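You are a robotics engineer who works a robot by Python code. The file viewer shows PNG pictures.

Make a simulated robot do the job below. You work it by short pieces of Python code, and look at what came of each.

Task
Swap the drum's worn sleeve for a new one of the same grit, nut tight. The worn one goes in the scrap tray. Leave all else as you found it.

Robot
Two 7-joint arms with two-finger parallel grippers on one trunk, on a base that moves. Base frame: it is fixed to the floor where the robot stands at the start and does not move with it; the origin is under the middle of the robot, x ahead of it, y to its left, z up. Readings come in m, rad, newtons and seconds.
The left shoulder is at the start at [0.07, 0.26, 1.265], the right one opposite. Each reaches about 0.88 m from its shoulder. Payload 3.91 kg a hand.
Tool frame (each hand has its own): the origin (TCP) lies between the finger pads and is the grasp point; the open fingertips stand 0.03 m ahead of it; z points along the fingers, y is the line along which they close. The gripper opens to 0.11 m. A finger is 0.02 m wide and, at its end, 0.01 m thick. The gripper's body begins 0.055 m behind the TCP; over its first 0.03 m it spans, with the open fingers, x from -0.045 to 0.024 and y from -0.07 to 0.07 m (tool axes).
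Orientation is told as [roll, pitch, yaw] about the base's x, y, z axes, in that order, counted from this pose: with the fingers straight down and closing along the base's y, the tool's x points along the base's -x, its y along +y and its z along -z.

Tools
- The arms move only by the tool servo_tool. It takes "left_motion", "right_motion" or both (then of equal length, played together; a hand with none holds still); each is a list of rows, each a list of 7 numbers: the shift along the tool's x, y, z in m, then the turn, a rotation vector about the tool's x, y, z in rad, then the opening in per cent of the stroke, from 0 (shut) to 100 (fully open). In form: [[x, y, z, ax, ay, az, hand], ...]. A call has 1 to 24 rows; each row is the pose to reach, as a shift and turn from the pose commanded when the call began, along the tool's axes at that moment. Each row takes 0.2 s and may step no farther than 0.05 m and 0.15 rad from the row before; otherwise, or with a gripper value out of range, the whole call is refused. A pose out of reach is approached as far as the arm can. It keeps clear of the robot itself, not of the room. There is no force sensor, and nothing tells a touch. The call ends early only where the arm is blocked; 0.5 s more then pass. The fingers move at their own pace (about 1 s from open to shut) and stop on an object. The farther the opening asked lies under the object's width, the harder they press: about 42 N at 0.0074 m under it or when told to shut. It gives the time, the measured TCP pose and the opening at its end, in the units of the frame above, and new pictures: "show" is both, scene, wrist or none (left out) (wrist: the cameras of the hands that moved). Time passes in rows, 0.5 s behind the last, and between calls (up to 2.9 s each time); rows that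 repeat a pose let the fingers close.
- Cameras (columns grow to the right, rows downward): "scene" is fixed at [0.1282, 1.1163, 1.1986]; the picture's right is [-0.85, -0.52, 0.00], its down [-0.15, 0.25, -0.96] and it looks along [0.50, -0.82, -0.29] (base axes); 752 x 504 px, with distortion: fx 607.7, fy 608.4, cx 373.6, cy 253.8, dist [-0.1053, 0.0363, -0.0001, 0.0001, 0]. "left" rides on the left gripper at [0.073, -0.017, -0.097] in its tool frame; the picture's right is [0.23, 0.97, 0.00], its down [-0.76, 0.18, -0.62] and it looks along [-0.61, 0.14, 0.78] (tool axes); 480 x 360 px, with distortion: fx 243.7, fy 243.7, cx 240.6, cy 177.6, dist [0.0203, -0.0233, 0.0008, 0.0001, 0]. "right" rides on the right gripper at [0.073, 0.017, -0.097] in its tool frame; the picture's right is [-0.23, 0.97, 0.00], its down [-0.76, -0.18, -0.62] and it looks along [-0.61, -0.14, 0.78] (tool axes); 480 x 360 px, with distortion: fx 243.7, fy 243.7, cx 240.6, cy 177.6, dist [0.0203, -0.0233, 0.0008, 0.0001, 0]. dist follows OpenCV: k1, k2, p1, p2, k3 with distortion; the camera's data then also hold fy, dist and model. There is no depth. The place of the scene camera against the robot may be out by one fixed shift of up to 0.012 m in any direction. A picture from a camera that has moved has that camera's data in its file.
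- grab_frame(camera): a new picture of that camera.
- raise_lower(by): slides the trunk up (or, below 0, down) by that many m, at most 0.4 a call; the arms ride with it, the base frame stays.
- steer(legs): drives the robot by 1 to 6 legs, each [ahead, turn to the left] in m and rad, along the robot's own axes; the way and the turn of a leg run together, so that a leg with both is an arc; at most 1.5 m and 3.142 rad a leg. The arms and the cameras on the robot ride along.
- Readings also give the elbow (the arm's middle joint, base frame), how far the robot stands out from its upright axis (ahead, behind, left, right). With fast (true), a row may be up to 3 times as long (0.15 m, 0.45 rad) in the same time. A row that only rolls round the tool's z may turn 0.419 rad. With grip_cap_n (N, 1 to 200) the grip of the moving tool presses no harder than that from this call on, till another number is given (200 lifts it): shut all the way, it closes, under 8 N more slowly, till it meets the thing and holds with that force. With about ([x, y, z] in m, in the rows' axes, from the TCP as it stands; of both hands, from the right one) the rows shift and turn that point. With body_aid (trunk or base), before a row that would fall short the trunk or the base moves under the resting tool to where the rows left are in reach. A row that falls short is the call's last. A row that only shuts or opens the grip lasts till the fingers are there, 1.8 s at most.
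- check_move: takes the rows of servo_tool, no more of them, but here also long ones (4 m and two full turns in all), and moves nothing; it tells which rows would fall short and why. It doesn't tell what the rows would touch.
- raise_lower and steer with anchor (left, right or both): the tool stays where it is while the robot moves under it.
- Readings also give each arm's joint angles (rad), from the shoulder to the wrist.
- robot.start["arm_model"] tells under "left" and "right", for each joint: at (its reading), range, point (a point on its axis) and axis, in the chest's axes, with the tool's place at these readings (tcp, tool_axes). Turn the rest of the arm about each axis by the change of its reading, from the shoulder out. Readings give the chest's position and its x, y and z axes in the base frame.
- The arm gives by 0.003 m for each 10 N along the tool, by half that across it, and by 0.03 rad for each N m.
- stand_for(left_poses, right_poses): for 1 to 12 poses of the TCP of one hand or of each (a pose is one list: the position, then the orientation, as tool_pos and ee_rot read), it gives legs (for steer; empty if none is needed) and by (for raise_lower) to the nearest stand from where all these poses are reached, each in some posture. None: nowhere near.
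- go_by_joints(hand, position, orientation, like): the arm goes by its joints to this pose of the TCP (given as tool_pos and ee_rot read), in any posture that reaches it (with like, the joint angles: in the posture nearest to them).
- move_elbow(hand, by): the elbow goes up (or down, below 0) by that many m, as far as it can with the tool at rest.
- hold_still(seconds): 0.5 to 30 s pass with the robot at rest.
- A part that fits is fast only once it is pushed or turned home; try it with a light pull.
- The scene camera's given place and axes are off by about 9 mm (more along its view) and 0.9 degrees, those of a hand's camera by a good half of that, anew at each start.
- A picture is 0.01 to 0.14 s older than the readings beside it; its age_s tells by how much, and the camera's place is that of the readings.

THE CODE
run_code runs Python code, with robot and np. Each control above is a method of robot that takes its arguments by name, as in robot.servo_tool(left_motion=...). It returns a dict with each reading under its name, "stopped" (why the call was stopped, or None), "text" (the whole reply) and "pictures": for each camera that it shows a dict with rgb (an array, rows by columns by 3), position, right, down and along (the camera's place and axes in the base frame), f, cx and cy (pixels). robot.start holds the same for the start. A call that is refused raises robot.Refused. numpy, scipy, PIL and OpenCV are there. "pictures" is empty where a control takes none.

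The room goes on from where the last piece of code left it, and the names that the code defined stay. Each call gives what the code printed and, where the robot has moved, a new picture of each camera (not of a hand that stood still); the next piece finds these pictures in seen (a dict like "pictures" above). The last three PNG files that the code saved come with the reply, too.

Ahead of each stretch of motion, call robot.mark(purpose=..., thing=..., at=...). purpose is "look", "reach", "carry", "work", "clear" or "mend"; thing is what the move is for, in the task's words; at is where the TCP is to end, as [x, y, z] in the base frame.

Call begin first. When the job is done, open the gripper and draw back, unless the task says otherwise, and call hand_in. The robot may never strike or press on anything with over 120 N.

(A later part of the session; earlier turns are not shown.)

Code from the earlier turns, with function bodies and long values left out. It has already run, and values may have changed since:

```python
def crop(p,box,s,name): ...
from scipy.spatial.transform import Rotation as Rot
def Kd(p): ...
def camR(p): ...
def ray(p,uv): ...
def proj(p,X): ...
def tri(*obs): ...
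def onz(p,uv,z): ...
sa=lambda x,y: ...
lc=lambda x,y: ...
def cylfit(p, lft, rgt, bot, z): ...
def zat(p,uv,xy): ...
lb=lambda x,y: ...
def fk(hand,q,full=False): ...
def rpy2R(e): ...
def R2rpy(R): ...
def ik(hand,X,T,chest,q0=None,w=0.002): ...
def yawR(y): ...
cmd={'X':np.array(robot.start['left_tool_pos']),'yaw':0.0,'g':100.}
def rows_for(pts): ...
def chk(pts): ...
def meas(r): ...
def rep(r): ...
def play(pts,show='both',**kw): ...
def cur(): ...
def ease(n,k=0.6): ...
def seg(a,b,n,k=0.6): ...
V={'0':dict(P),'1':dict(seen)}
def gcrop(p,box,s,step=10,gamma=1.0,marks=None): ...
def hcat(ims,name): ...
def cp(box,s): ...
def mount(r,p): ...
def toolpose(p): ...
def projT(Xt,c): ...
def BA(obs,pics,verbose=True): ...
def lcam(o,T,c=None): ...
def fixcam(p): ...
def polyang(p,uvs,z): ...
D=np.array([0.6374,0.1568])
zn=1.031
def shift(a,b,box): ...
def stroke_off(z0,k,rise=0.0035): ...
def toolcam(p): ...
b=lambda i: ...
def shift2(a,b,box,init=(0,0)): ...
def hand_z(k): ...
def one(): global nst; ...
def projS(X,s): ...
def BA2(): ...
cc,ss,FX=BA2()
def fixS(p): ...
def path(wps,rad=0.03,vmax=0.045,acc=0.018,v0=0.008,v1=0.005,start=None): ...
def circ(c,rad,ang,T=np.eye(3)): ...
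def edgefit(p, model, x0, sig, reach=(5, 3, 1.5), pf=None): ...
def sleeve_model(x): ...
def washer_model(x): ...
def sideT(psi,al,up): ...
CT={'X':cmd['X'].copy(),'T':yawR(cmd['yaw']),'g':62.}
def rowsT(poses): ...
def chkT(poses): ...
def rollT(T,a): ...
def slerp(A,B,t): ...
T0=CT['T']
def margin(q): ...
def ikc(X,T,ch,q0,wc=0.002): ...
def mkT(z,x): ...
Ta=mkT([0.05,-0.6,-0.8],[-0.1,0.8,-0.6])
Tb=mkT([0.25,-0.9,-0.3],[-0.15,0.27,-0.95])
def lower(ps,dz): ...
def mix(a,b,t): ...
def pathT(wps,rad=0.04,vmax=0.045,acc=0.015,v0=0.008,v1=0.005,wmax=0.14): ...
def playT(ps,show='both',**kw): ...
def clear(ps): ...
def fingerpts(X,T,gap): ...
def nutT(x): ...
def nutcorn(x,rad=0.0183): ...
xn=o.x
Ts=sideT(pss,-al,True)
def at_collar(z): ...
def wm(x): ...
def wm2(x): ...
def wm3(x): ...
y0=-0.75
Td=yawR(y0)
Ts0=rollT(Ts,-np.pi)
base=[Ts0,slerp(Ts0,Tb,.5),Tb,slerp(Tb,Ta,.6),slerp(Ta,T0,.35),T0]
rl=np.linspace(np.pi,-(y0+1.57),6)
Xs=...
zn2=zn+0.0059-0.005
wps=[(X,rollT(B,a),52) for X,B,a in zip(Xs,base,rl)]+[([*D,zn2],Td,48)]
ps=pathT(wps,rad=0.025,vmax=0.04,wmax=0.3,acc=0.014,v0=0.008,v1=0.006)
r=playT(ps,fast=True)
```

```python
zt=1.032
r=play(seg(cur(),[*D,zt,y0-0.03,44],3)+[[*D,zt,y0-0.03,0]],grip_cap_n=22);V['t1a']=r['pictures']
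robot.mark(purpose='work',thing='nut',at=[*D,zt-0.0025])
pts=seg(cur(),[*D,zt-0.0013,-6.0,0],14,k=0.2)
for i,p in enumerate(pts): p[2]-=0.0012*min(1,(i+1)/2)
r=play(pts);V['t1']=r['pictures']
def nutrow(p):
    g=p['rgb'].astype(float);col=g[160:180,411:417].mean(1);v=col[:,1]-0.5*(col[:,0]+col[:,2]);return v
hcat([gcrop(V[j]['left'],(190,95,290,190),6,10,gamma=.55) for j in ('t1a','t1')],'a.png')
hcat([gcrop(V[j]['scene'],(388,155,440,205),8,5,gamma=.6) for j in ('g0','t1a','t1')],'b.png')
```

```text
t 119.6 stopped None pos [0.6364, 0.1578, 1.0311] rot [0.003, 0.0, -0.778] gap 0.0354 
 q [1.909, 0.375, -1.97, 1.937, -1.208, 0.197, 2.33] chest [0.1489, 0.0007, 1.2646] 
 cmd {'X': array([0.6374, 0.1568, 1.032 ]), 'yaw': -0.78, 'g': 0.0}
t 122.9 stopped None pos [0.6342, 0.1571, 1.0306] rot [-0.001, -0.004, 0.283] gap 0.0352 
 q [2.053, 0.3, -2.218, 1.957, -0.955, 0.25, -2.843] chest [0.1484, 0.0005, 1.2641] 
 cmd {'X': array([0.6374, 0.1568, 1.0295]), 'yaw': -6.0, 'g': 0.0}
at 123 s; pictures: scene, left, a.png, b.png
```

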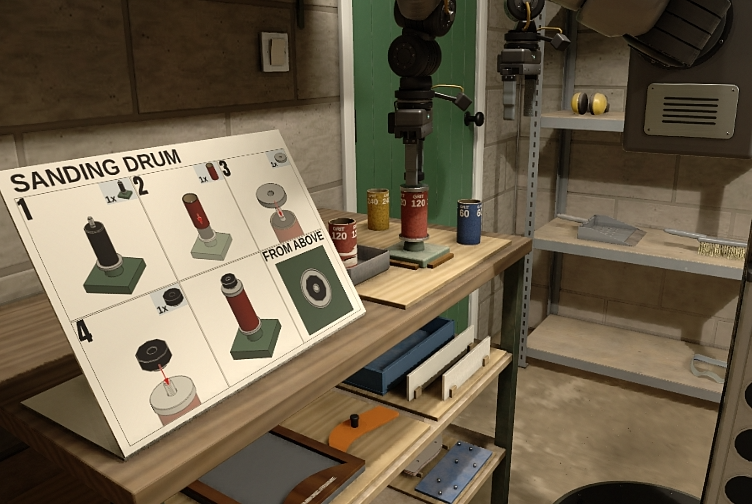

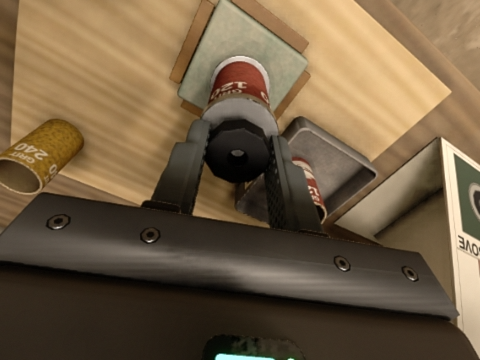

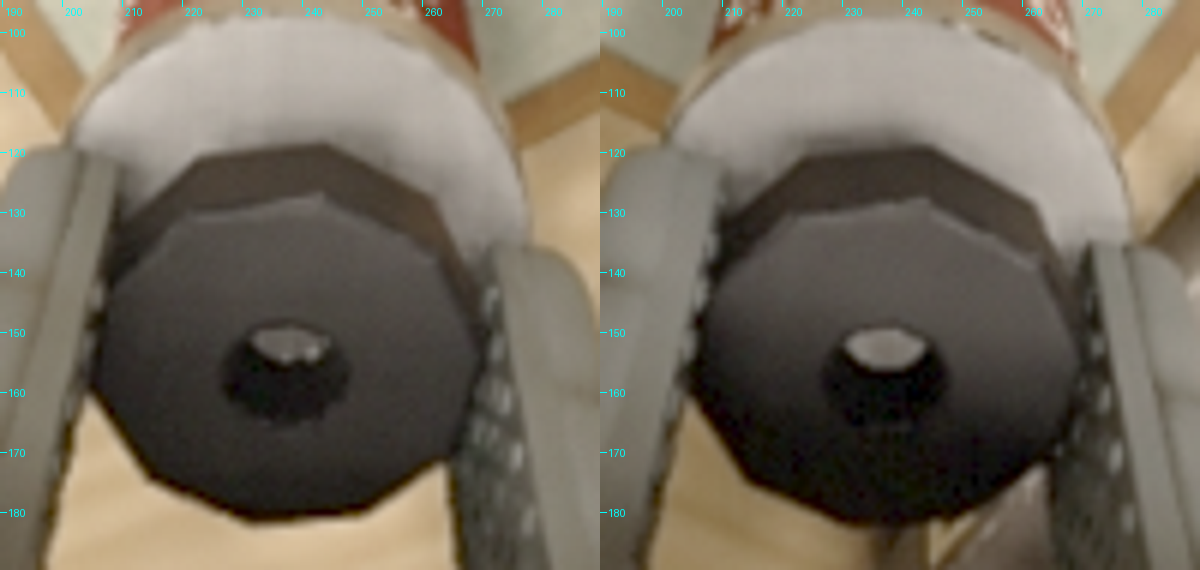

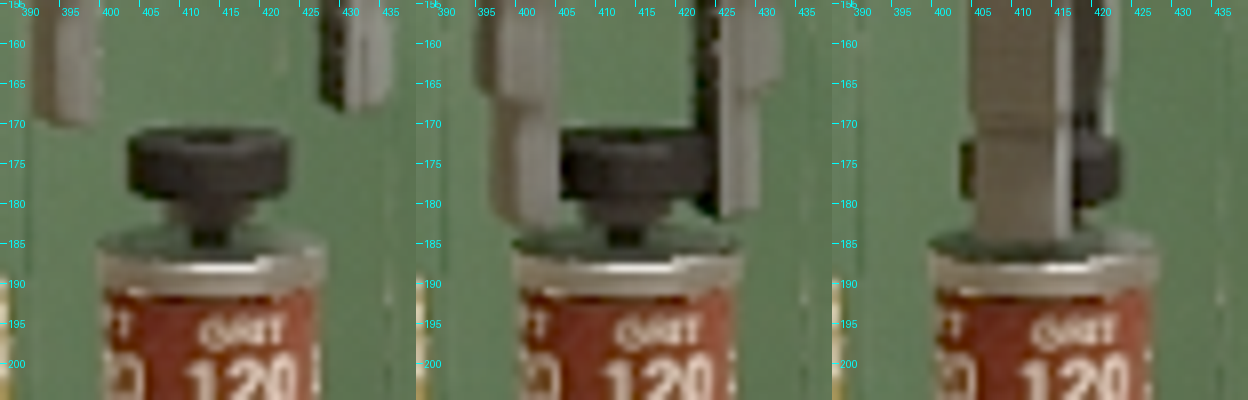

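```python
def nuth(p,guess):
    s=shift2(V['g0']['scene'],p,(411,167,417,177),(0,guess));return round(5.9-s[1]*1.78,2),s.round(2)
print([nuth(V[k]['scene'],g)[0] for k,g in (('6',2.5),('8',1.8),('9',1),('11',0.3))])
def regrip(k,y=-0.345,z0=1.031,yend=-6.0,cap=22):
    pts=[[*D,cmd['X'][2],yend,46]]
    pts+=seg(pts[-1],[*D,z0,y,46],15,k=0.2)+[[*D,z0,y,0]]
    r=play(pts,grip_cap_n=cap);V[k+'a']=r['pictures'];return r
def rundown(k,n):
    regrip(k);h=nuth(V[k+'a']['scene'],0.75*n);print('nut height before stroke',h)
    r=play(seg(cur(),[*D,1.031-0.0016,-6.0,0],15,k=0.2));V[k]=r['pictures'];return h[0]
h=rundown('t2',1)
if h<5.3: h=rundown('t3',2);ks=['t2a','t2','t3a','t3']
else: ks=['t2a','t2']
hcat([gcrop(V[j]['left'],(195,105,280,190),3.8,10,gamma=.55) for j in ks],'a.png')
hcat([gcrop(V[j]['scene'],(392,160,436,200),7,5,gamma=.6) for j in ks],'b.png')
```

```text
[np.float64(1.53), np.float64(3.06), np.float64(4.33), np.float64(5.56)]
t 127.8 stopped None pos [0.6341, 0.157, 1.0303] rot [0.003, 0.004, -0.346] gap 0.0352 
 q [1.901, 0.374, -1.967, 1.932, -1.216, 0.194, 2.759] chest [0.1482, 0.0003, 1.2637] 
 cmd {'X': array([0.6374, 0.1568, 1.031 ]), 'yaw': -0.345, 'g': 0.0}
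nut height before stroke (np.float64(4.97), array([-0.32,  0.52,  0.97]))
t 131.2 stopped None pos [0.6355, 0.1585, 1.0293] rot [0.0, -0.003, 0.285] gap 0.0343 
 q [2.059, 0.288, -2.244, 1.958, -0.925, 0.248, -2.834] chest [0.1479, 0.0007, 1.2642] 
 cmd {'X': array([0.6374, 0.1568, 1.0294]), 'yaw': -6.0, 'g': 0.0}
t 136.8 stopped None pos [0.6359, 0.1571, 1.0306] rot [0.004, 0.003, -0.34] gap 0.0361 
 q [1.885, 0.38, -1.939, 1.93, -1.243, 0.188, 2.759] chest [0.1483, 0.0004, 1.2633] 
 cmd {'X': array([0.6374, 0.1568, 1.031 ]), 'yaw': -0.345, 'g': 0.0}
nut height before stroke (np.float64(3.68), array([-0.31,  1.25,  0.97]))
t 141.0 stopped None pos [0.6355, 0.1564, 1.0288] rot [0.002, -0.003, 0.282] gap 0.0349 
 q [2.054, 0.291, -2.232, 1.955, -0.942, 0.251, -2.84] chest [0.148, 0.0004, 1.2635] 
 cmd {'X': array([0.6374, 0.1568, 1.0294]), 'yaw': -6.0, 'g': 0.0}
at 141 s; pictures: scene, a.png, b.png
```

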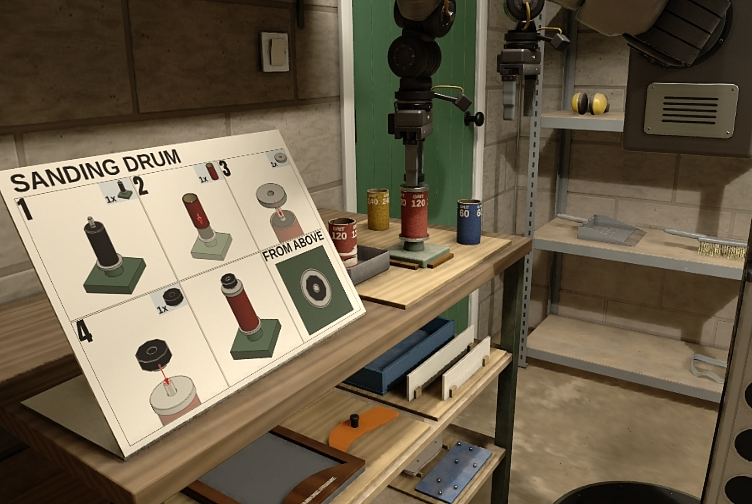

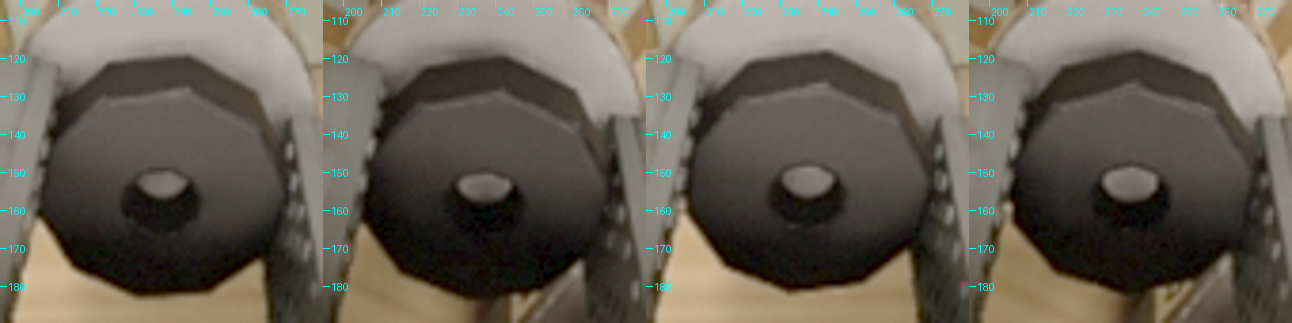

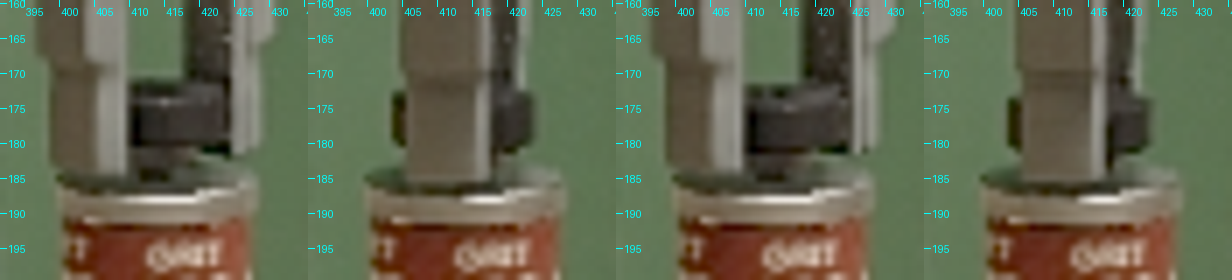

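```python
regrip('t4',y=-0.22);print(nuth(V['t4a']['scene'],2))
r=play(seg(cur(),[*D,1.031-0.0016,-6.0,0],15,k=0.2));V['t4']=r['pictures']
hcat([gcrop(V[j]['left'],(195,105,280,190),7,10,gamma=.55) for j in ('t4a','t4')],'a.png')
hcat([gcrop(V[j]['scene'],(392,160,436,200),9,5,gamma=.6) for j in ('t4a','t4','8a')],'b.png')
```

```text
Traceback (most recent call last):
  File "code65", line 2, in <module>
    regrip('t4',y=-0.22);print(nuth(V['t4a']['scene'],2))
    ~~~~~~^^^^^^^^^^^^^^
  File "code64", line 8, in regrip
    r=play(pts,grip_cap_n=cap);V[k+'a']=r['pictures'];return r
  File "code6", line 7, in play
    r=robot.servo_tool(left_motion=rows_for(pts),show=show,**kw)
Refused: row 8 steps farther than a row can; nothing moved
at 141 s; pictures: scene
```

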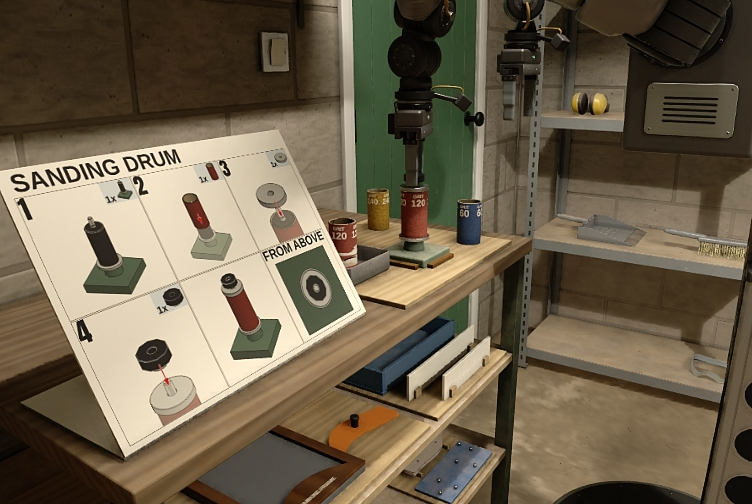

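```python
def regrip(k,y=-0.345,z0=1.031,cap=22):
    pts=[[*D,cmd['X'][2],cmd['yaw'],46]];n=int(np.ceil(abs(y-cmd['yaw'])*1.1/0.415))
    pts+=seg(pts[-1],[*D,z0,y,46],n,k=0.2)+[[*D,z0,y,0]]
    r=play(pts,grip_cap_n=cap);V[k+'a']=r['pictures'];return r
regrip('t4',y=-0.22);print(nuth(V['t4a']['scene'],2))
r=play(seg(cur(),[*D,1.031-0.0016,-6.0,0],16,k=0.2));V['t4']=r['pictures']
hcat([gcrop(V[j]['left'],(195,105,280,190),7,10,gamma=.55) for j in ('t4a','t4')],'a.png')
hcat([gcrop(V[j]['scene'],(392,160,436,200),9,5,gamma=.6) for j in ('t4a','t4','8a')],'b.png')
```

```text
t 146.2 stopped None pos [0.6352, 0.1579, 1.0316] rot [0.006, 0.004, -0.22] gap 0.0371 
 q [1.901, 0.374, -1.963, 1.93, -1.22, 0.197, 2.882] chest [0.1481, 0.0003, 1.2634] 
 cmd {'X': array([0.6374, 0.1568, 1.031 ]), 'yaw': -0.22, 'g': 0.0}
(np.float64(2.48), array([0.62, 1.92, 0.91]))
t 149.8 stopped None pos [0.6349, 0.158, 1.0294] rot [-0.001, -0.002, 0.285] gap 0.0371 
 q [2.063, 0.288, -2.246, 1.957, -0.923, 0.255, -2.836] chest [0.1478, 0.0004, 1.2638] 
 cmd {'X': array([0.6374, 0.1568, 1.0294]), 'yaw': -6.0, 'g': 0.0}
at 150 s; pictures: scene, a.png, b.png
```

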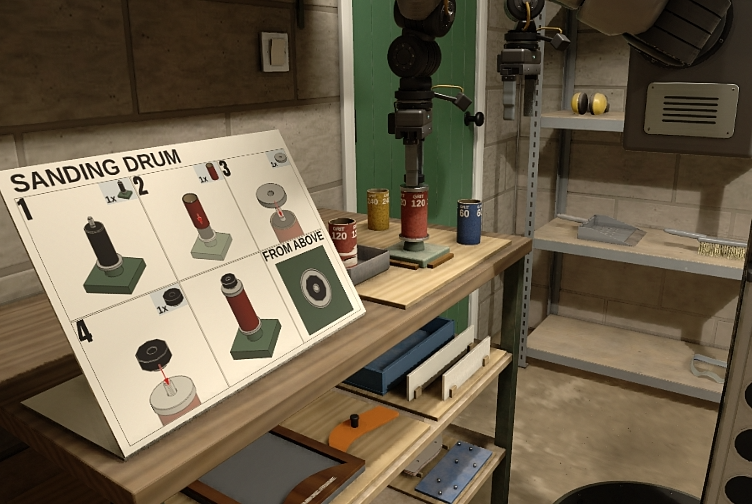

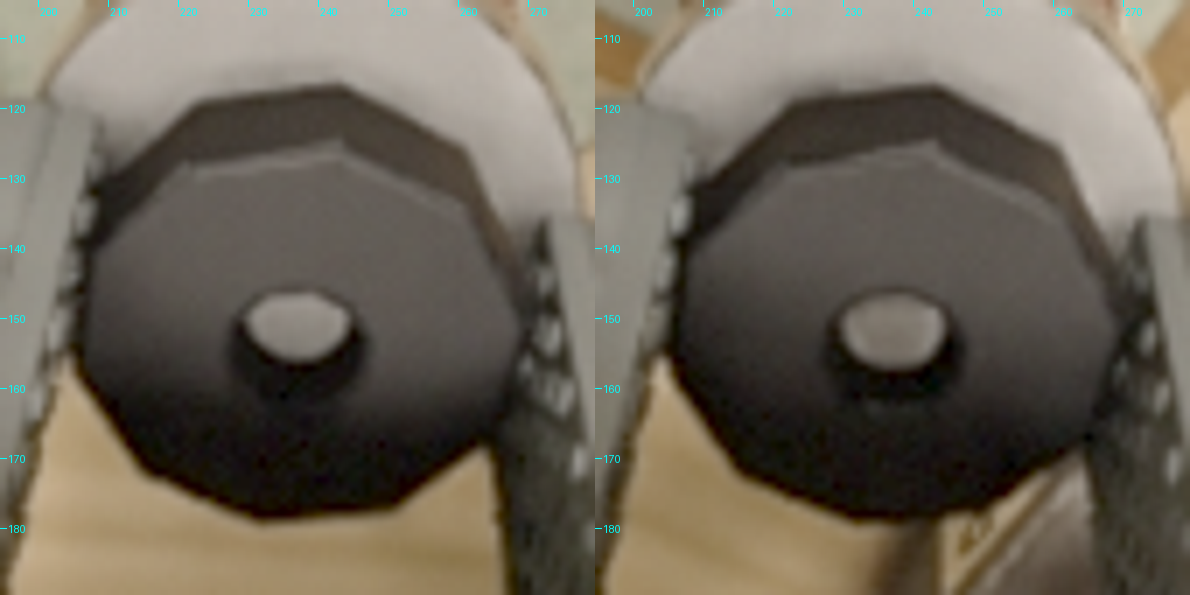

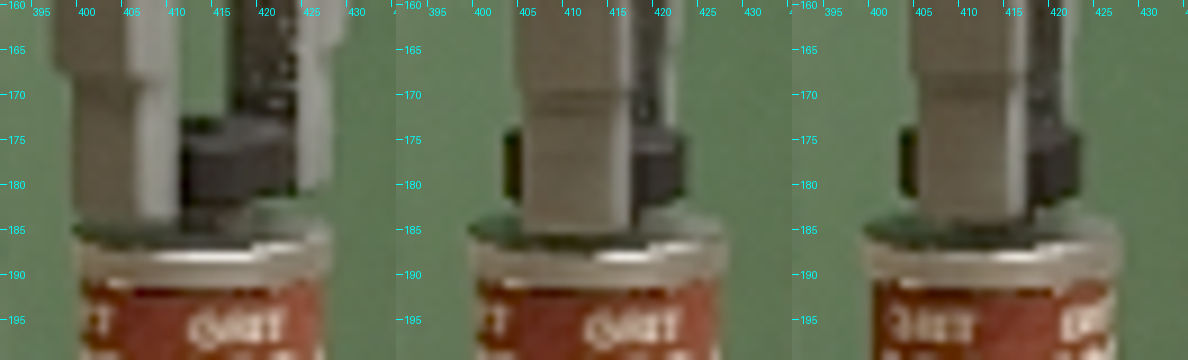

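```python
regrip('t5',y=-0.345,z0=1.030,cap=200);print(nuth(V['t5a']['scene'],2.8))
def yawerr(r): return (r['left_ee_rot'][2]-cmd['yaw']+np.pi)%(2*np.pi)-np.pi
def state(k,r):
    V[k]=r['pictures'];print(k,'yaw',round(cmd['yaw'],2),'lag',round(yawerr(r),4),'gap',r['left_finger_gap'],'nut in hand',shift2(V['t5a']['left'],V[k]['left'],(232,120,254,134)).round(2),'base',shift2(V['t5a']['scene'],V[k]['scene'],(415,246,450,262)).round(2))
r=play(seg(cur(),[*D,1.0293,-2.75,0],8,k=0.4));state('t5',r)
hcat([gcrop(V[j]['left'],(195,105,280,190),7,10,gamma=.55) for j in ('t5a','t5')],'a.png')
```

```text
t 154.4 stopped None pos [0.6352, 0.1574, 1.0307] rot [0.002, 0.001, -0.343] gap 0.0367 
 q [1.874, 0.38, -1.925, 1.925, -1.255, 0.183, 2.751] chest [0.1482, 0.0004, 1.2635] 
 cmd {'X': array([0.6374, 0.1568, 1.03  ]), 'yaw': -0.345, 'g': 0.0}
(np.float64(1.22), array([0.64, 2.63, 0.98]))
t 156.4 stopped None pos [0.6344, 0.1562, 1.028] rot [0.002, 0.003, -2.749] gap 0.0367 
 q [1.99, 0.337, -2.117, 1.951, -1.059, 0.22, 0.389] chest [0.148, 0.0005, 1.2642] 
 cmd {'X': array([0.6374, 0.1568, 1.0293]), 'yaw': -2.75, 'g': 0.0}
Traceback (most recent call last):
  File "code67", line 6, in <module>
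    r=play(seg(cur(),[*D,1.0293,-2.75,0],8,k=0.4));state('t5',r)
                                                   ~~~~~^^^^^^^^
  File "code67", line 5, in state
    V[k]=r['pictures'];print(k,'yaw',round(cmd['yaw'],2),'lag',round(yawerr(r),4),'gap',r['left_finger_gap'],'nut in hand',shift2(V['t5a']['left'],V[k]['left'],(232,120,254,134)).round(2),'base',shift2(V['t5a']['scene'],V[k]['scene'],(415,246,450,262)).round(2))
                                                                                                                           ~~~~~~^^^^^^^^^^^^^^^^^^^^^^^^^^^^^^^^^^^^^^^^^^^^^^^^^
  File "code25", line 5, in shift2
    c,W=cv2.findTransformECC(t,B,W,cv2.MOTION_TRANSLATION,(3,100,1e-6),None,1);return np.array([W[0,2]-box[0],W[1,2]-box[1],c])
        ~~~~~~~~~~~~~~~~~~~~^^^^^^^^^^^^^^^^^^^^^^^^^^^^^^^^^^^^^^^^^^^^^^^^^^
cv2.error: OpenCV(4.12.0) /io/opencv/modules/video/src/ecc.cpp:589: error: (-7:Iterations do not converge) The algorithm stopped before its convergence. The correlation is going to be minimized. Images may be uncorrelated or non-overlapped in function 'findTransformECC'
at 156 s; pictures: scene, left
```

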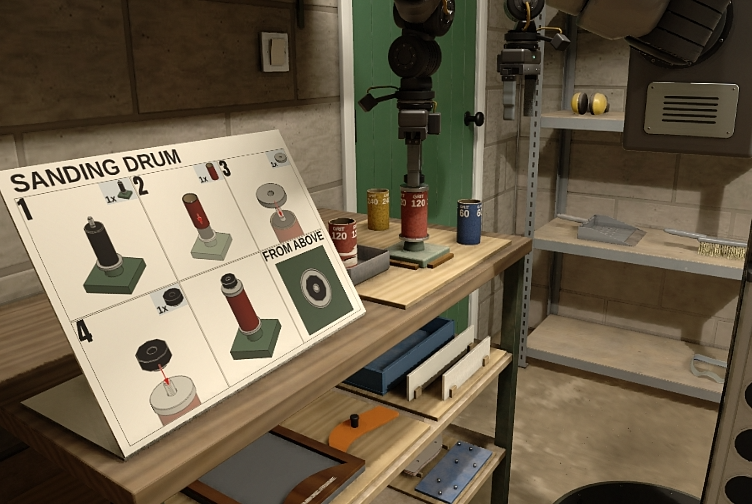

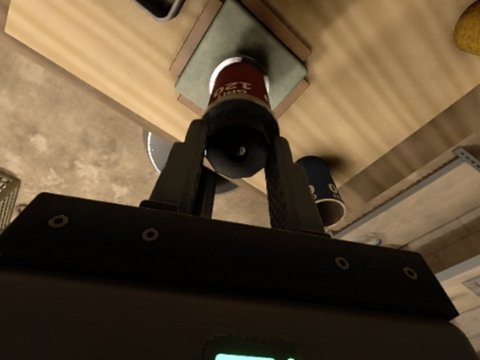

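```python
def state(k,r):
    V[k]=r['pictures'];b=shift2(V['t5a']['scene'],V[k]['scene'],(415,246,450,262)).round(2)
    print('>>',k,'yaw',round(cmd['yaw'],2),'lag',round(yawerr(r),4),'gap',r['left_finger_gap'],'base',b);return b
state('t5',r);ks=['t5']
for i in range(6):
    r=play(seg(cur(),[*D,cmd['X'][2]-0.0001,cmd['yaw']-0.35,0],2,k=0));k='u%d'%i;b=state(k,r);ks.append(k)
    if yawerr(r)>0.012 or abs(r['left_finger_gap']-0.0367)>0.0005 or abs(b[0])>0.15: break
hcat([gcrop(V[j]['left'],(195,105,280,190),5,10,gamma=.45) for j in ks[-3:]],'a.png')
```

```text
>> t5 yaw -2.75 lag 0.001 gap 0.0367 base [-0.05  0.02  1.  ]
t 157.2 stopped None pos [0.6345, 0.1564, 1.0279] rot [0.0, 0.0, -3.095] gap 0.0367 
 q [1.998, 0.33, -2.135, 1.946, -1.042, 0.232, 0.042] chest [0.148, 0.0008, 1.2642] 
 cmd {'X': array([0.6374, 0.1568, 1.0292]), 'yaw': -3.1, 'g': 0.0}
>> u0 yaw -3.1 lag 0.005 gap 0.0367 base [-0.05  0.    1.  ]
t 157.9 stopped None pos [0.6346, 0.1566, 1.0279] rot [0.0, -0.004, 2.844] gap 0.0367 
 q [2.023, 0.316, -2.178, 1.95, -0.998, 0.243, -0.295] chest [0.1476, -0.0005, 1.2654] 
 cmd {'X': array([0.6374, 0.1568, 1.0291]), 'yaw': -3.45, 'g': 0.0}
>> u1 yaw -3.45 lag 0.0108 gap 0.0367 base [-0.08  0.02  1.  ]
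t 158.6 stopped None pos [0.6365, 0.1554, 1.0291] rot [-0.001, -0.003, 2.501] gap 0.0367 
 q [2.033, 0.305, -2.196, 1.948, -0.979, 0.246, -0.634] chest [0.149, -0.0003, 1.2647] 
 cmd {'X': array([0.6374, 0.1568, 1.029 ]), 'yaw': -3.8000000000000003, 'g': 0.0}
>> u2 yaw -3.8 lag 0.0178 gap 0.0367 base [-0.33  0.01  0.99]
at 159 s; pictures: scene, left, a.png
```

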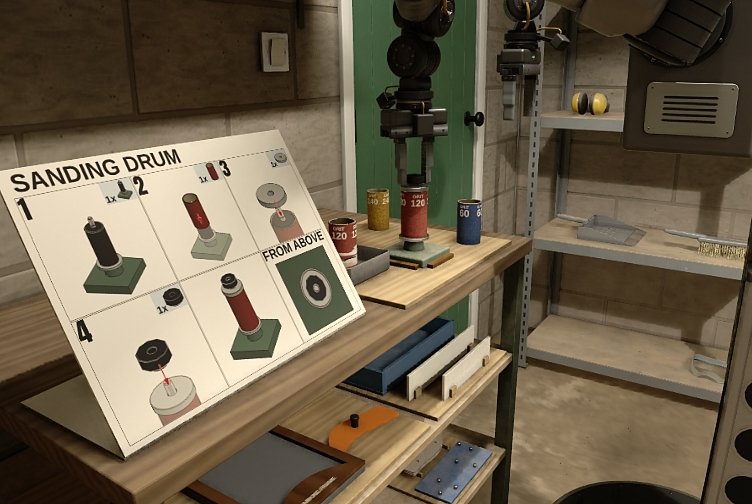

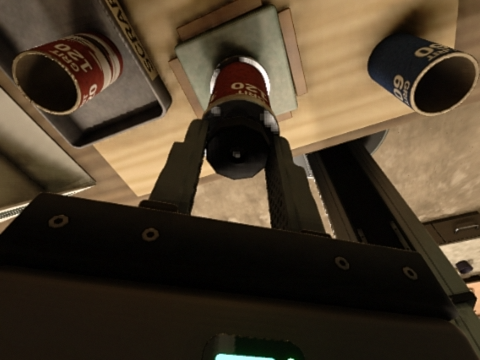

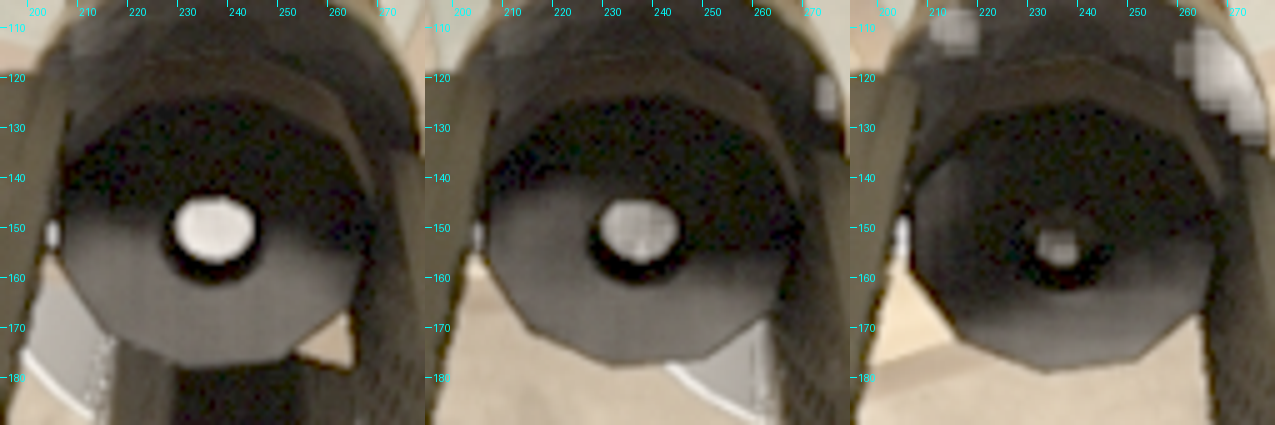

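```python
r=play(seg(cur(),[*D,cmd['X'][2],cmd['yaw']-0.2,0],2,k=0));state('u3',r)
hcat([gcrop(V[j]['left'],(195,105,280,190),5,10,gamma=.45) for j in ('u1','u2','u3')],'a.png')
hcat([gcrop(V[j]['scene'],(385,160,455,275),6,5,gamma=.6) for j in ('0','u2','u3')],'b.png')
```

```text
t 159.4 stopped None pos [0.6361, 0.1557, 1.029] rot [-0.004, -0.001, 2.286] gap 0.0361 
 q [2.053, 0.293, -2.231, 1.953, -0.942, 0.251, -0.838] chest [0.1487, -0.0001, 1.2643] 
 cmd {'X': array([0.6374, 0.1568, 1.029 ]), 'yaw': -4.0, 'g': 0.0}
>> u3 yaw -4.0 lag 0.0028 gap 0.0361 base [-0.33  0.02  0.99]
at 159 s; pictures: scene, left, a.png, b.png
```

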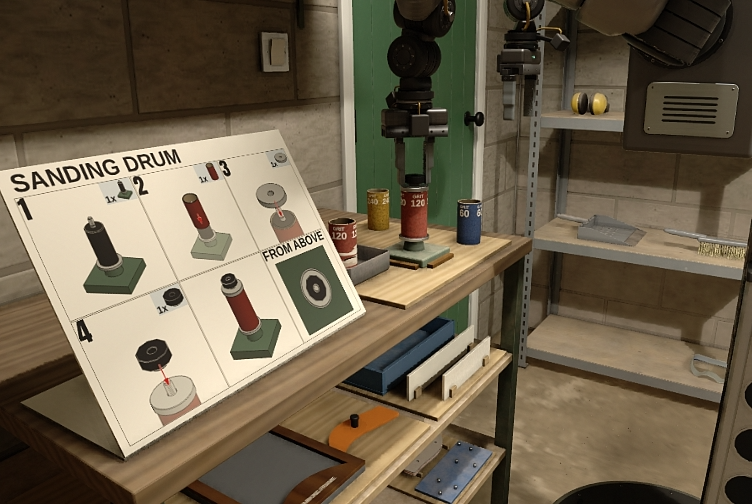

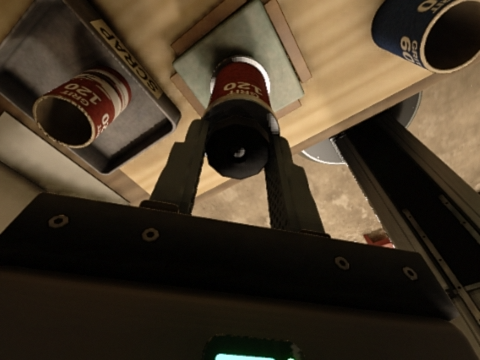

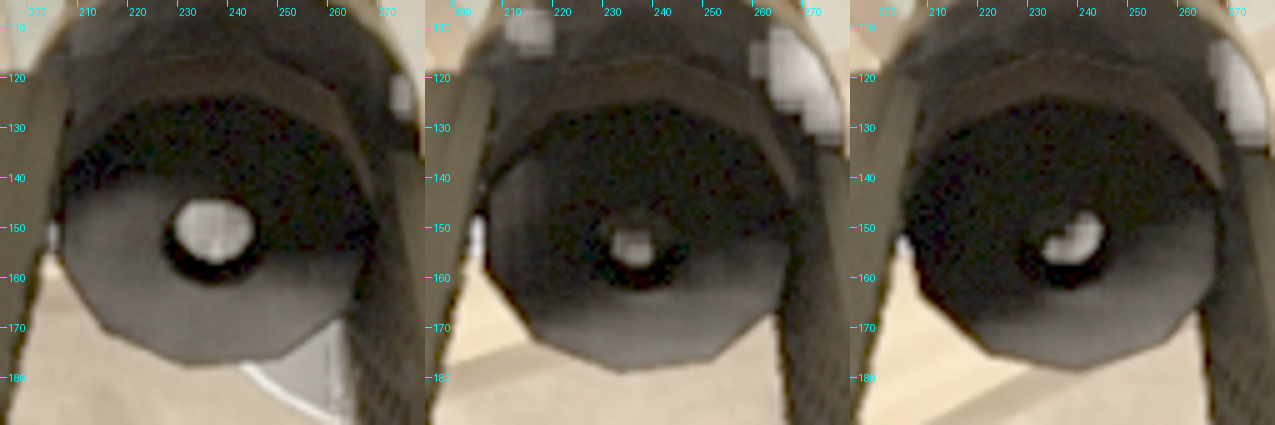

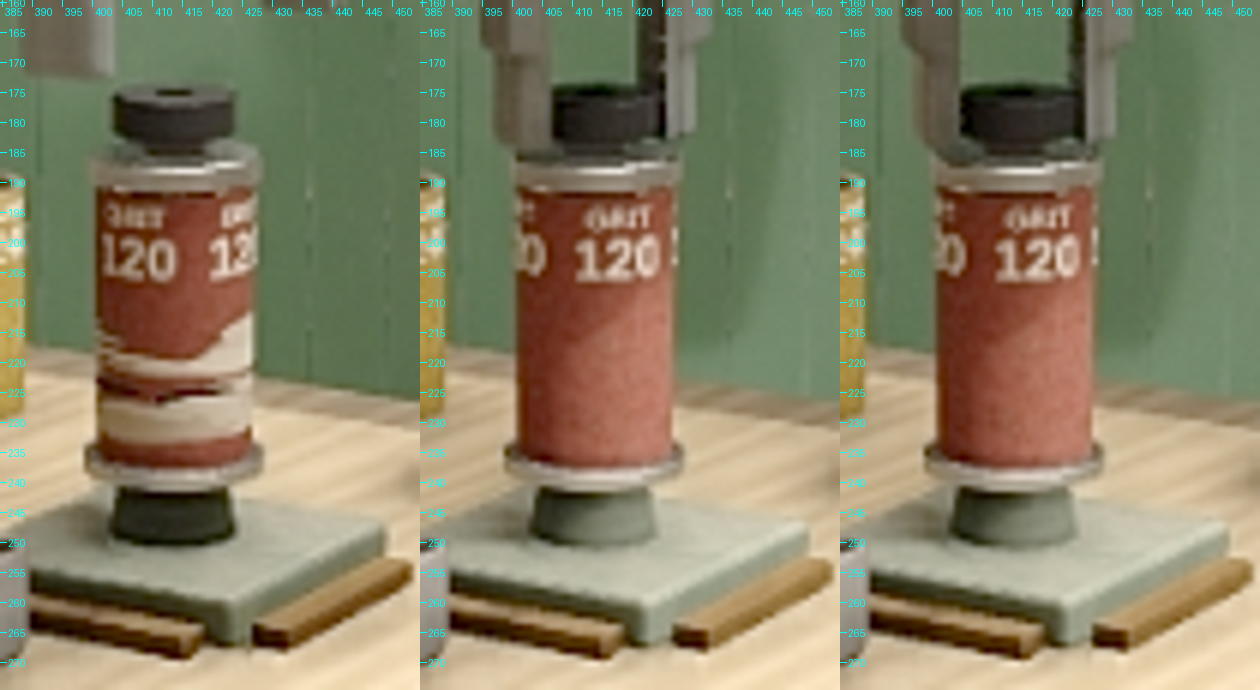

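```python
def polymodel(x,ks=(2,3,4,5,6,7)):
    c=np.array([x[0],x[1],0.0158]);out=[]
    for k in ks:
        a=circ(c,x[3],[np.degrees(x[2])+36*k,np.degrees(x[2])+36*(k+1)]);out.append(a[0]+np.outer(np.linspace(.15,.85,7),a[1]-a[0]))
    return out
ims=[]
for k,yw_,a0 in [('t5',-2.75,0),('u0',-3.1,0),('u1',-3.45,-1),('u2',-3.8,-4),('u3',-4.0,-15)]:
    x,e_,u=edgefit(V[k]['left'],lambda x:polymodel(x,(3,4,5,6)),[0,0,np.radians(a0),0.0183],[.001,.001,.2,.0003],reach=(2.5,1.5,1.2))
    print(k,x.round(4),'angle in hand %.1f'%np.degrees(x[2]),'nut angle in room %.3f'%(yw_-x[2]),round(e_,2));ims.append(gcrop(V[k]['left'],(200,135,275,190),3.4,0,gamma=.45,marks=u))
hcat(ims,'a.png')
for k in ('u2','u3'):
    print(k,[shift2(V[j]['scene'],V[k]['scene'],(408,169,419,177)).round(2) for j in ('1','2')],shift2(V['2']['scene'],V[k]['scene'],(404,186,424,193)).round(2))
```

```text
t5 [-0.0005 -0.0007  0.1217  0.0177] angle in hand 7.0 nut angle in room -2.872 0.53
u0 [ 0.0012 -0.0001 -0.0458  0.0185] angle in hand -2.6 nut angle in room -3.054 0.17
u1 [ 0.001  -0.     -0.028   0.0184] angle in hand -1.6 nut angle in room -3.422 0.09
u2 [ 0.0001  0.0001 -0.091   0.0181] angle in hand -5.2 nut angle in room -3.709 0.09
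u3 [ 0.0004  0.0002 -0.3225  0.0181] angle in hand -18.5 nut angle in room -3.677 0.13
u2 [array([-0.01, -0.08,  0.94]), array([ 0.41, -0.05,  0.99])] [ 0.36 -0.01  0.98]
u3 [array([-0.04, -0.06,  0.94]), array([ 0.35, -0.01,  0.99])] [ 0.22 -0.    0.99]
at 159 s; pictures: a.png
```

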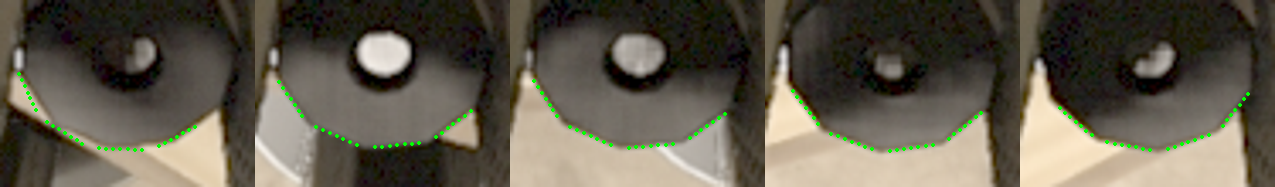

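```python
D2=D+[0.0004,0.0001];zt2=1.0285
r=play([[*D,1.029,-4.0,42],[*D2,zt2,-3.68,42],[*D2,zt2,-3.68,0]],grip_cap_n=200);state('v0',r)
def nutang(k,a0):
    x,e_,u=edgefit(V[k]['left'],lambda x:polymodel(x,(3,4,5,6)),[0,0,a0,0.0183],[.001,.001,.2,.0003],reach=(2.5,1.5,1.2));return x,e_
x,e_=nutang('v0',0);print('nut in hand',x.round(4),'room',round(cmd['yaw']+yawerr(r)-x[2],3),e_);ks=['v0']
for i in range(3):
    r=play(seg(cur(),[*D2,zt2,cmd['yaw']-0.06,0],2,k=0));k='v%d'%(i+1);state(k,r);ks.append(k)
    x,e_=nutang(k,x[2]-0.03);print('nut in hand',x.round(4),'room',round(cmd['yaw']+yawerr(r)-x[2],3),e_)
    if x[2]<-0.085: break
hcat([gcrop(V[j]['left'],(195,105,280,190),3.7,10,gamma=.45) for j in ks],'a.png')
```

```text
t 161.1 stopped None pos [0.6342, 0.157, 1.0279] rot [0.001, -0.003, 2.609] gap 0.036 
 q [2.03, 0.307, -2.192, 1.948, -0.983, 0.244, -0.529] chest [0.1487, -0.0004, 1.2643] 
 cmd {'X': array([0.6378, 0.1569, 1.0285]), 'yaw': -3.68, 'g': 0.0}
>> v0 yaw -3.68 lag 0.0058 gap 0.036 base [-0.34  0.01  0.99]
nut in hand [-0.0005  0.0001  0.0118  0.0183] room -3.686 0.059287842680068564
t 161.8 stopped None pos [0.6346, 0.1568, 1.0279] rot [0.001, -0.003, 2.571] gap 0.0366 
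 q [2.03, 0.307, -2.194, 1.946, -0.981, 0.246, -0.565] chest [0.1488, -0.0005, 1.2643] 
 cmd {'X': array([0.6378, 0.1569, 1.0285]), 'yaw': -3.74, 'g': 0.0}
>> v1 yaw -3.74 lag 0.0278 gap 0.0366 base [-0.31  0.01  0.99]
nut in hand [-0.0008  0.0002 -0.021   0.0183] room -3.691 0.07179498113397483
t 162.4 stopped None pos [0.6344, 0.1569, 1.0279] rot [0.0, -0.001, 2.508] gap 0.0366 
 q [2.032, 0.307, -2.197, 1.946, -0.976, 0.246, -0.628] chest [0.1488, -0.0008, 1.2643] 
 cmd {'X': array([0.6378, 0.1569, 1.0285]), 'yaw': -3.8000000000000003, 'g': 0.0}
>> v2 yaw -3.8 lag 0.0248 gap 0.0366 base [-0.33  0.01  0.99]
nut in hand [-0.0008  0.0002 -0.0815  0.0182] room -3.694 0.06795193472057046
t 163.0 stopped None pos [0.6343, 0.1569, 1.0279] rot [-0.002, -0.003, 2.441] gap 0.0367 
 q [2.035, 0.304, -2.203, 1.948, -0.972, 0.244, -0.693] chest [0.1487, -0.0005, 1.2643] 
 cmd {'X': array([0.6378, 0.1569, 1.0285]), 'yaw': -3.8600000000000003, 'g': 0.0}
>> v3 yaw -3.86 lag 0.0178 gap 0.0367 base [-0.36  0.01  0.99]
nut in hand [-0.0008  0.0002 -0.1344  0.0182] room -3.708 0.12345043918976142
at 163 s; pictures: scene, left, a.png
```

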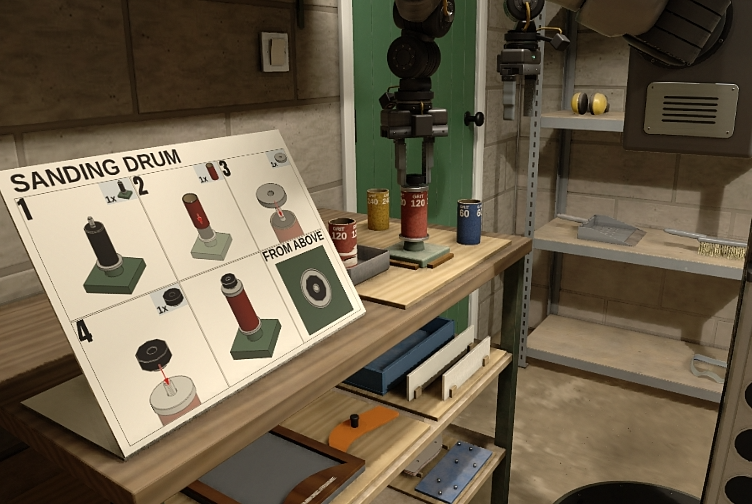

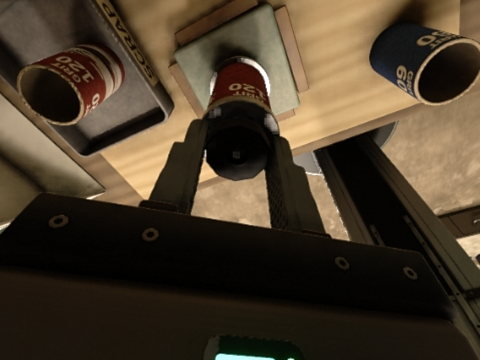

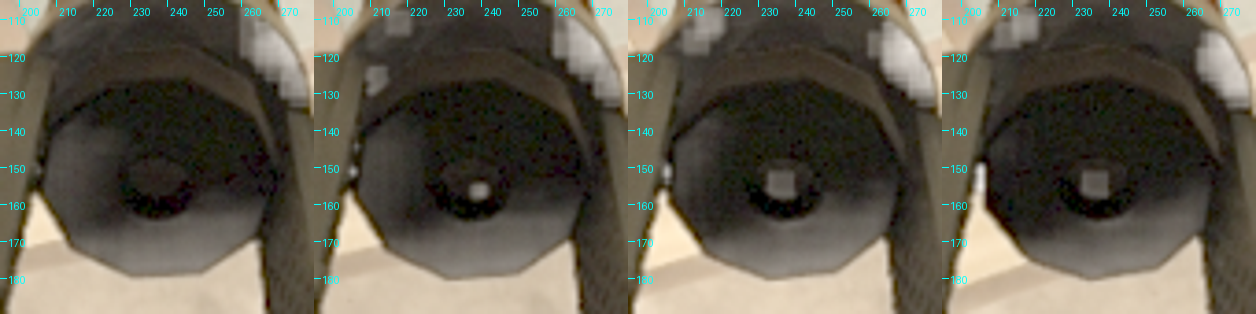

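```python
E=[0.52,0.24,1.14]
robot.mark(purpose='clear',thing='nut',at=E)
yE=cmd['yaw']
pts=[[*D2,zt2,yE,55]]+path([[*D2,1.10,yE,90],[*E,yE,100]],rad=0.035,start=[*D2,zt2,yE,55])
r=play(pts);V['end']=r['pictures']
hcat([gcrop(V[j]['scene'],(320,160,500,320),3.6,0,gamma=.8) for j in ('1','end')],'a.png')
hcat([gcrop(V[j]['scene'],(392,165,436,250),10,5,gamma=.6) for j in ('2','end')],'b.png')
for n,b in dict(blue=(455,196,483,246),yellow=(368,186,390,198),tray=(362,255,390,275),card=(10,150,200,200),nut=(401,170,426,184)).items(): print(n,shift2(V['1']['scene'],V['end']['scene'],b).round(2))
```

```text
t 165.5 stopped None pos [0.5187, 0.2414, 1.1404] rot [-0.008, -0.002, 2.423] gap 0.1081 
 q [2.409, 0.613, -2.128, 2.442, -1.054, 0.407, -0.539] chest [0.1487, -0.0005, 1.2645] 
 cmd {'X': array([0.52, 0.24, 1.14]), 'yaw': -3.8600000000000003, 'g': 100.0}
blue [0.01 0.   0.99]
yellow [-0.15  0.09  0.94]
tray [0.06 0.21 0.99]
card [0.   0.02 0.99]
nut [0.12 0.1  0.99]
at 165 s; pictures: scene, left, a.png, b.png
```

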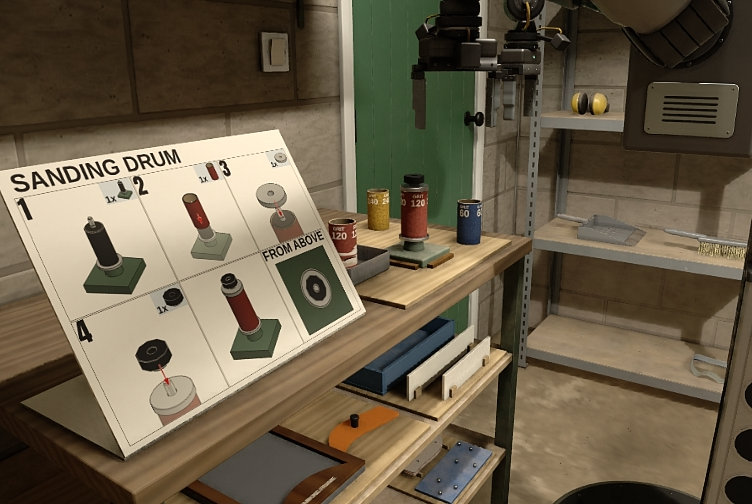

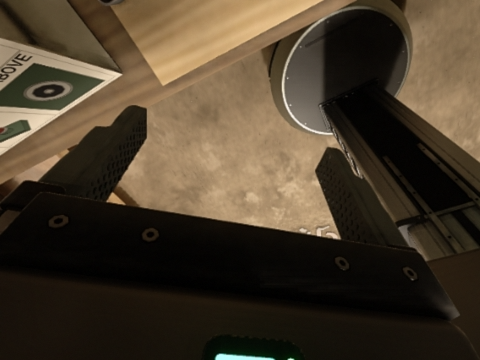

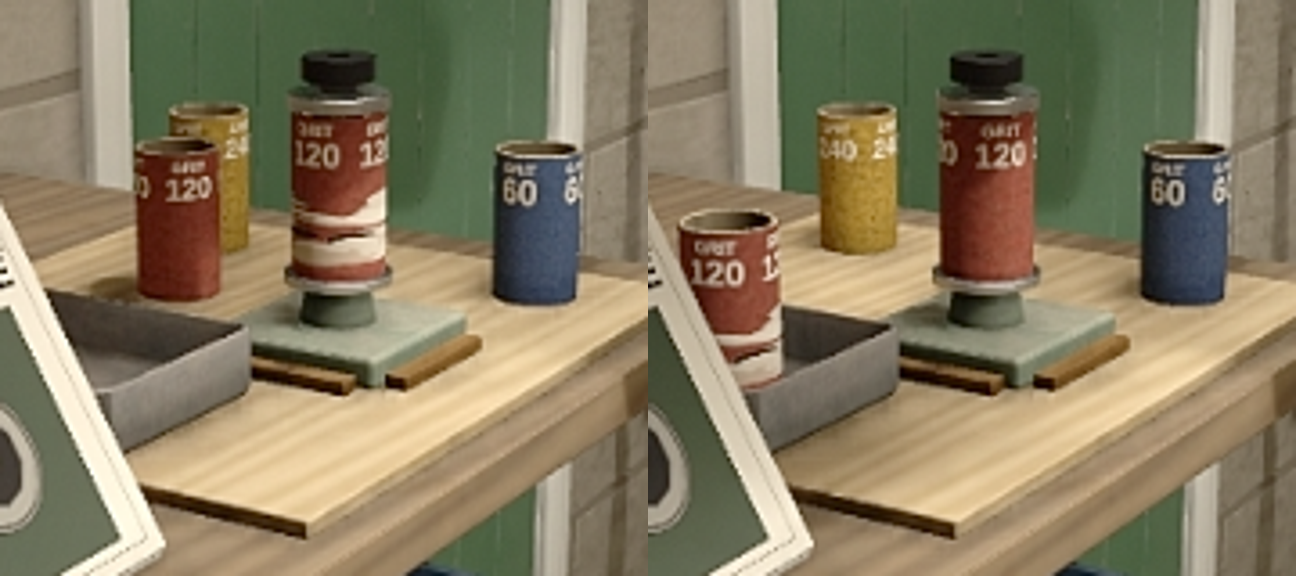

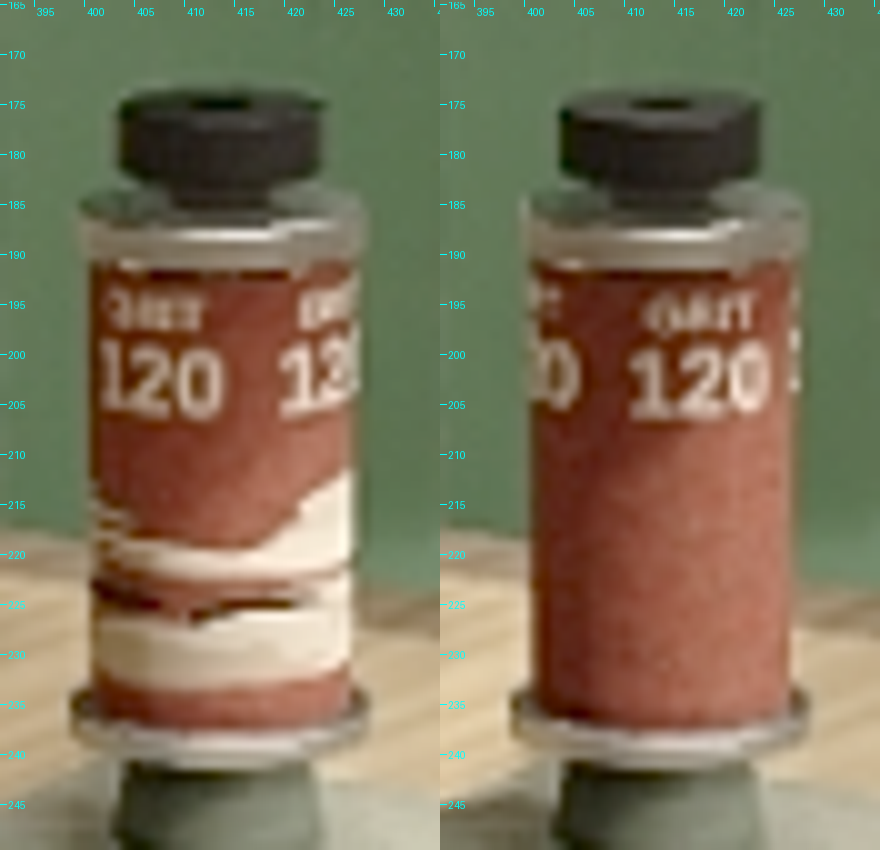

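Request:
hand_in()

```text
Handed in.
```

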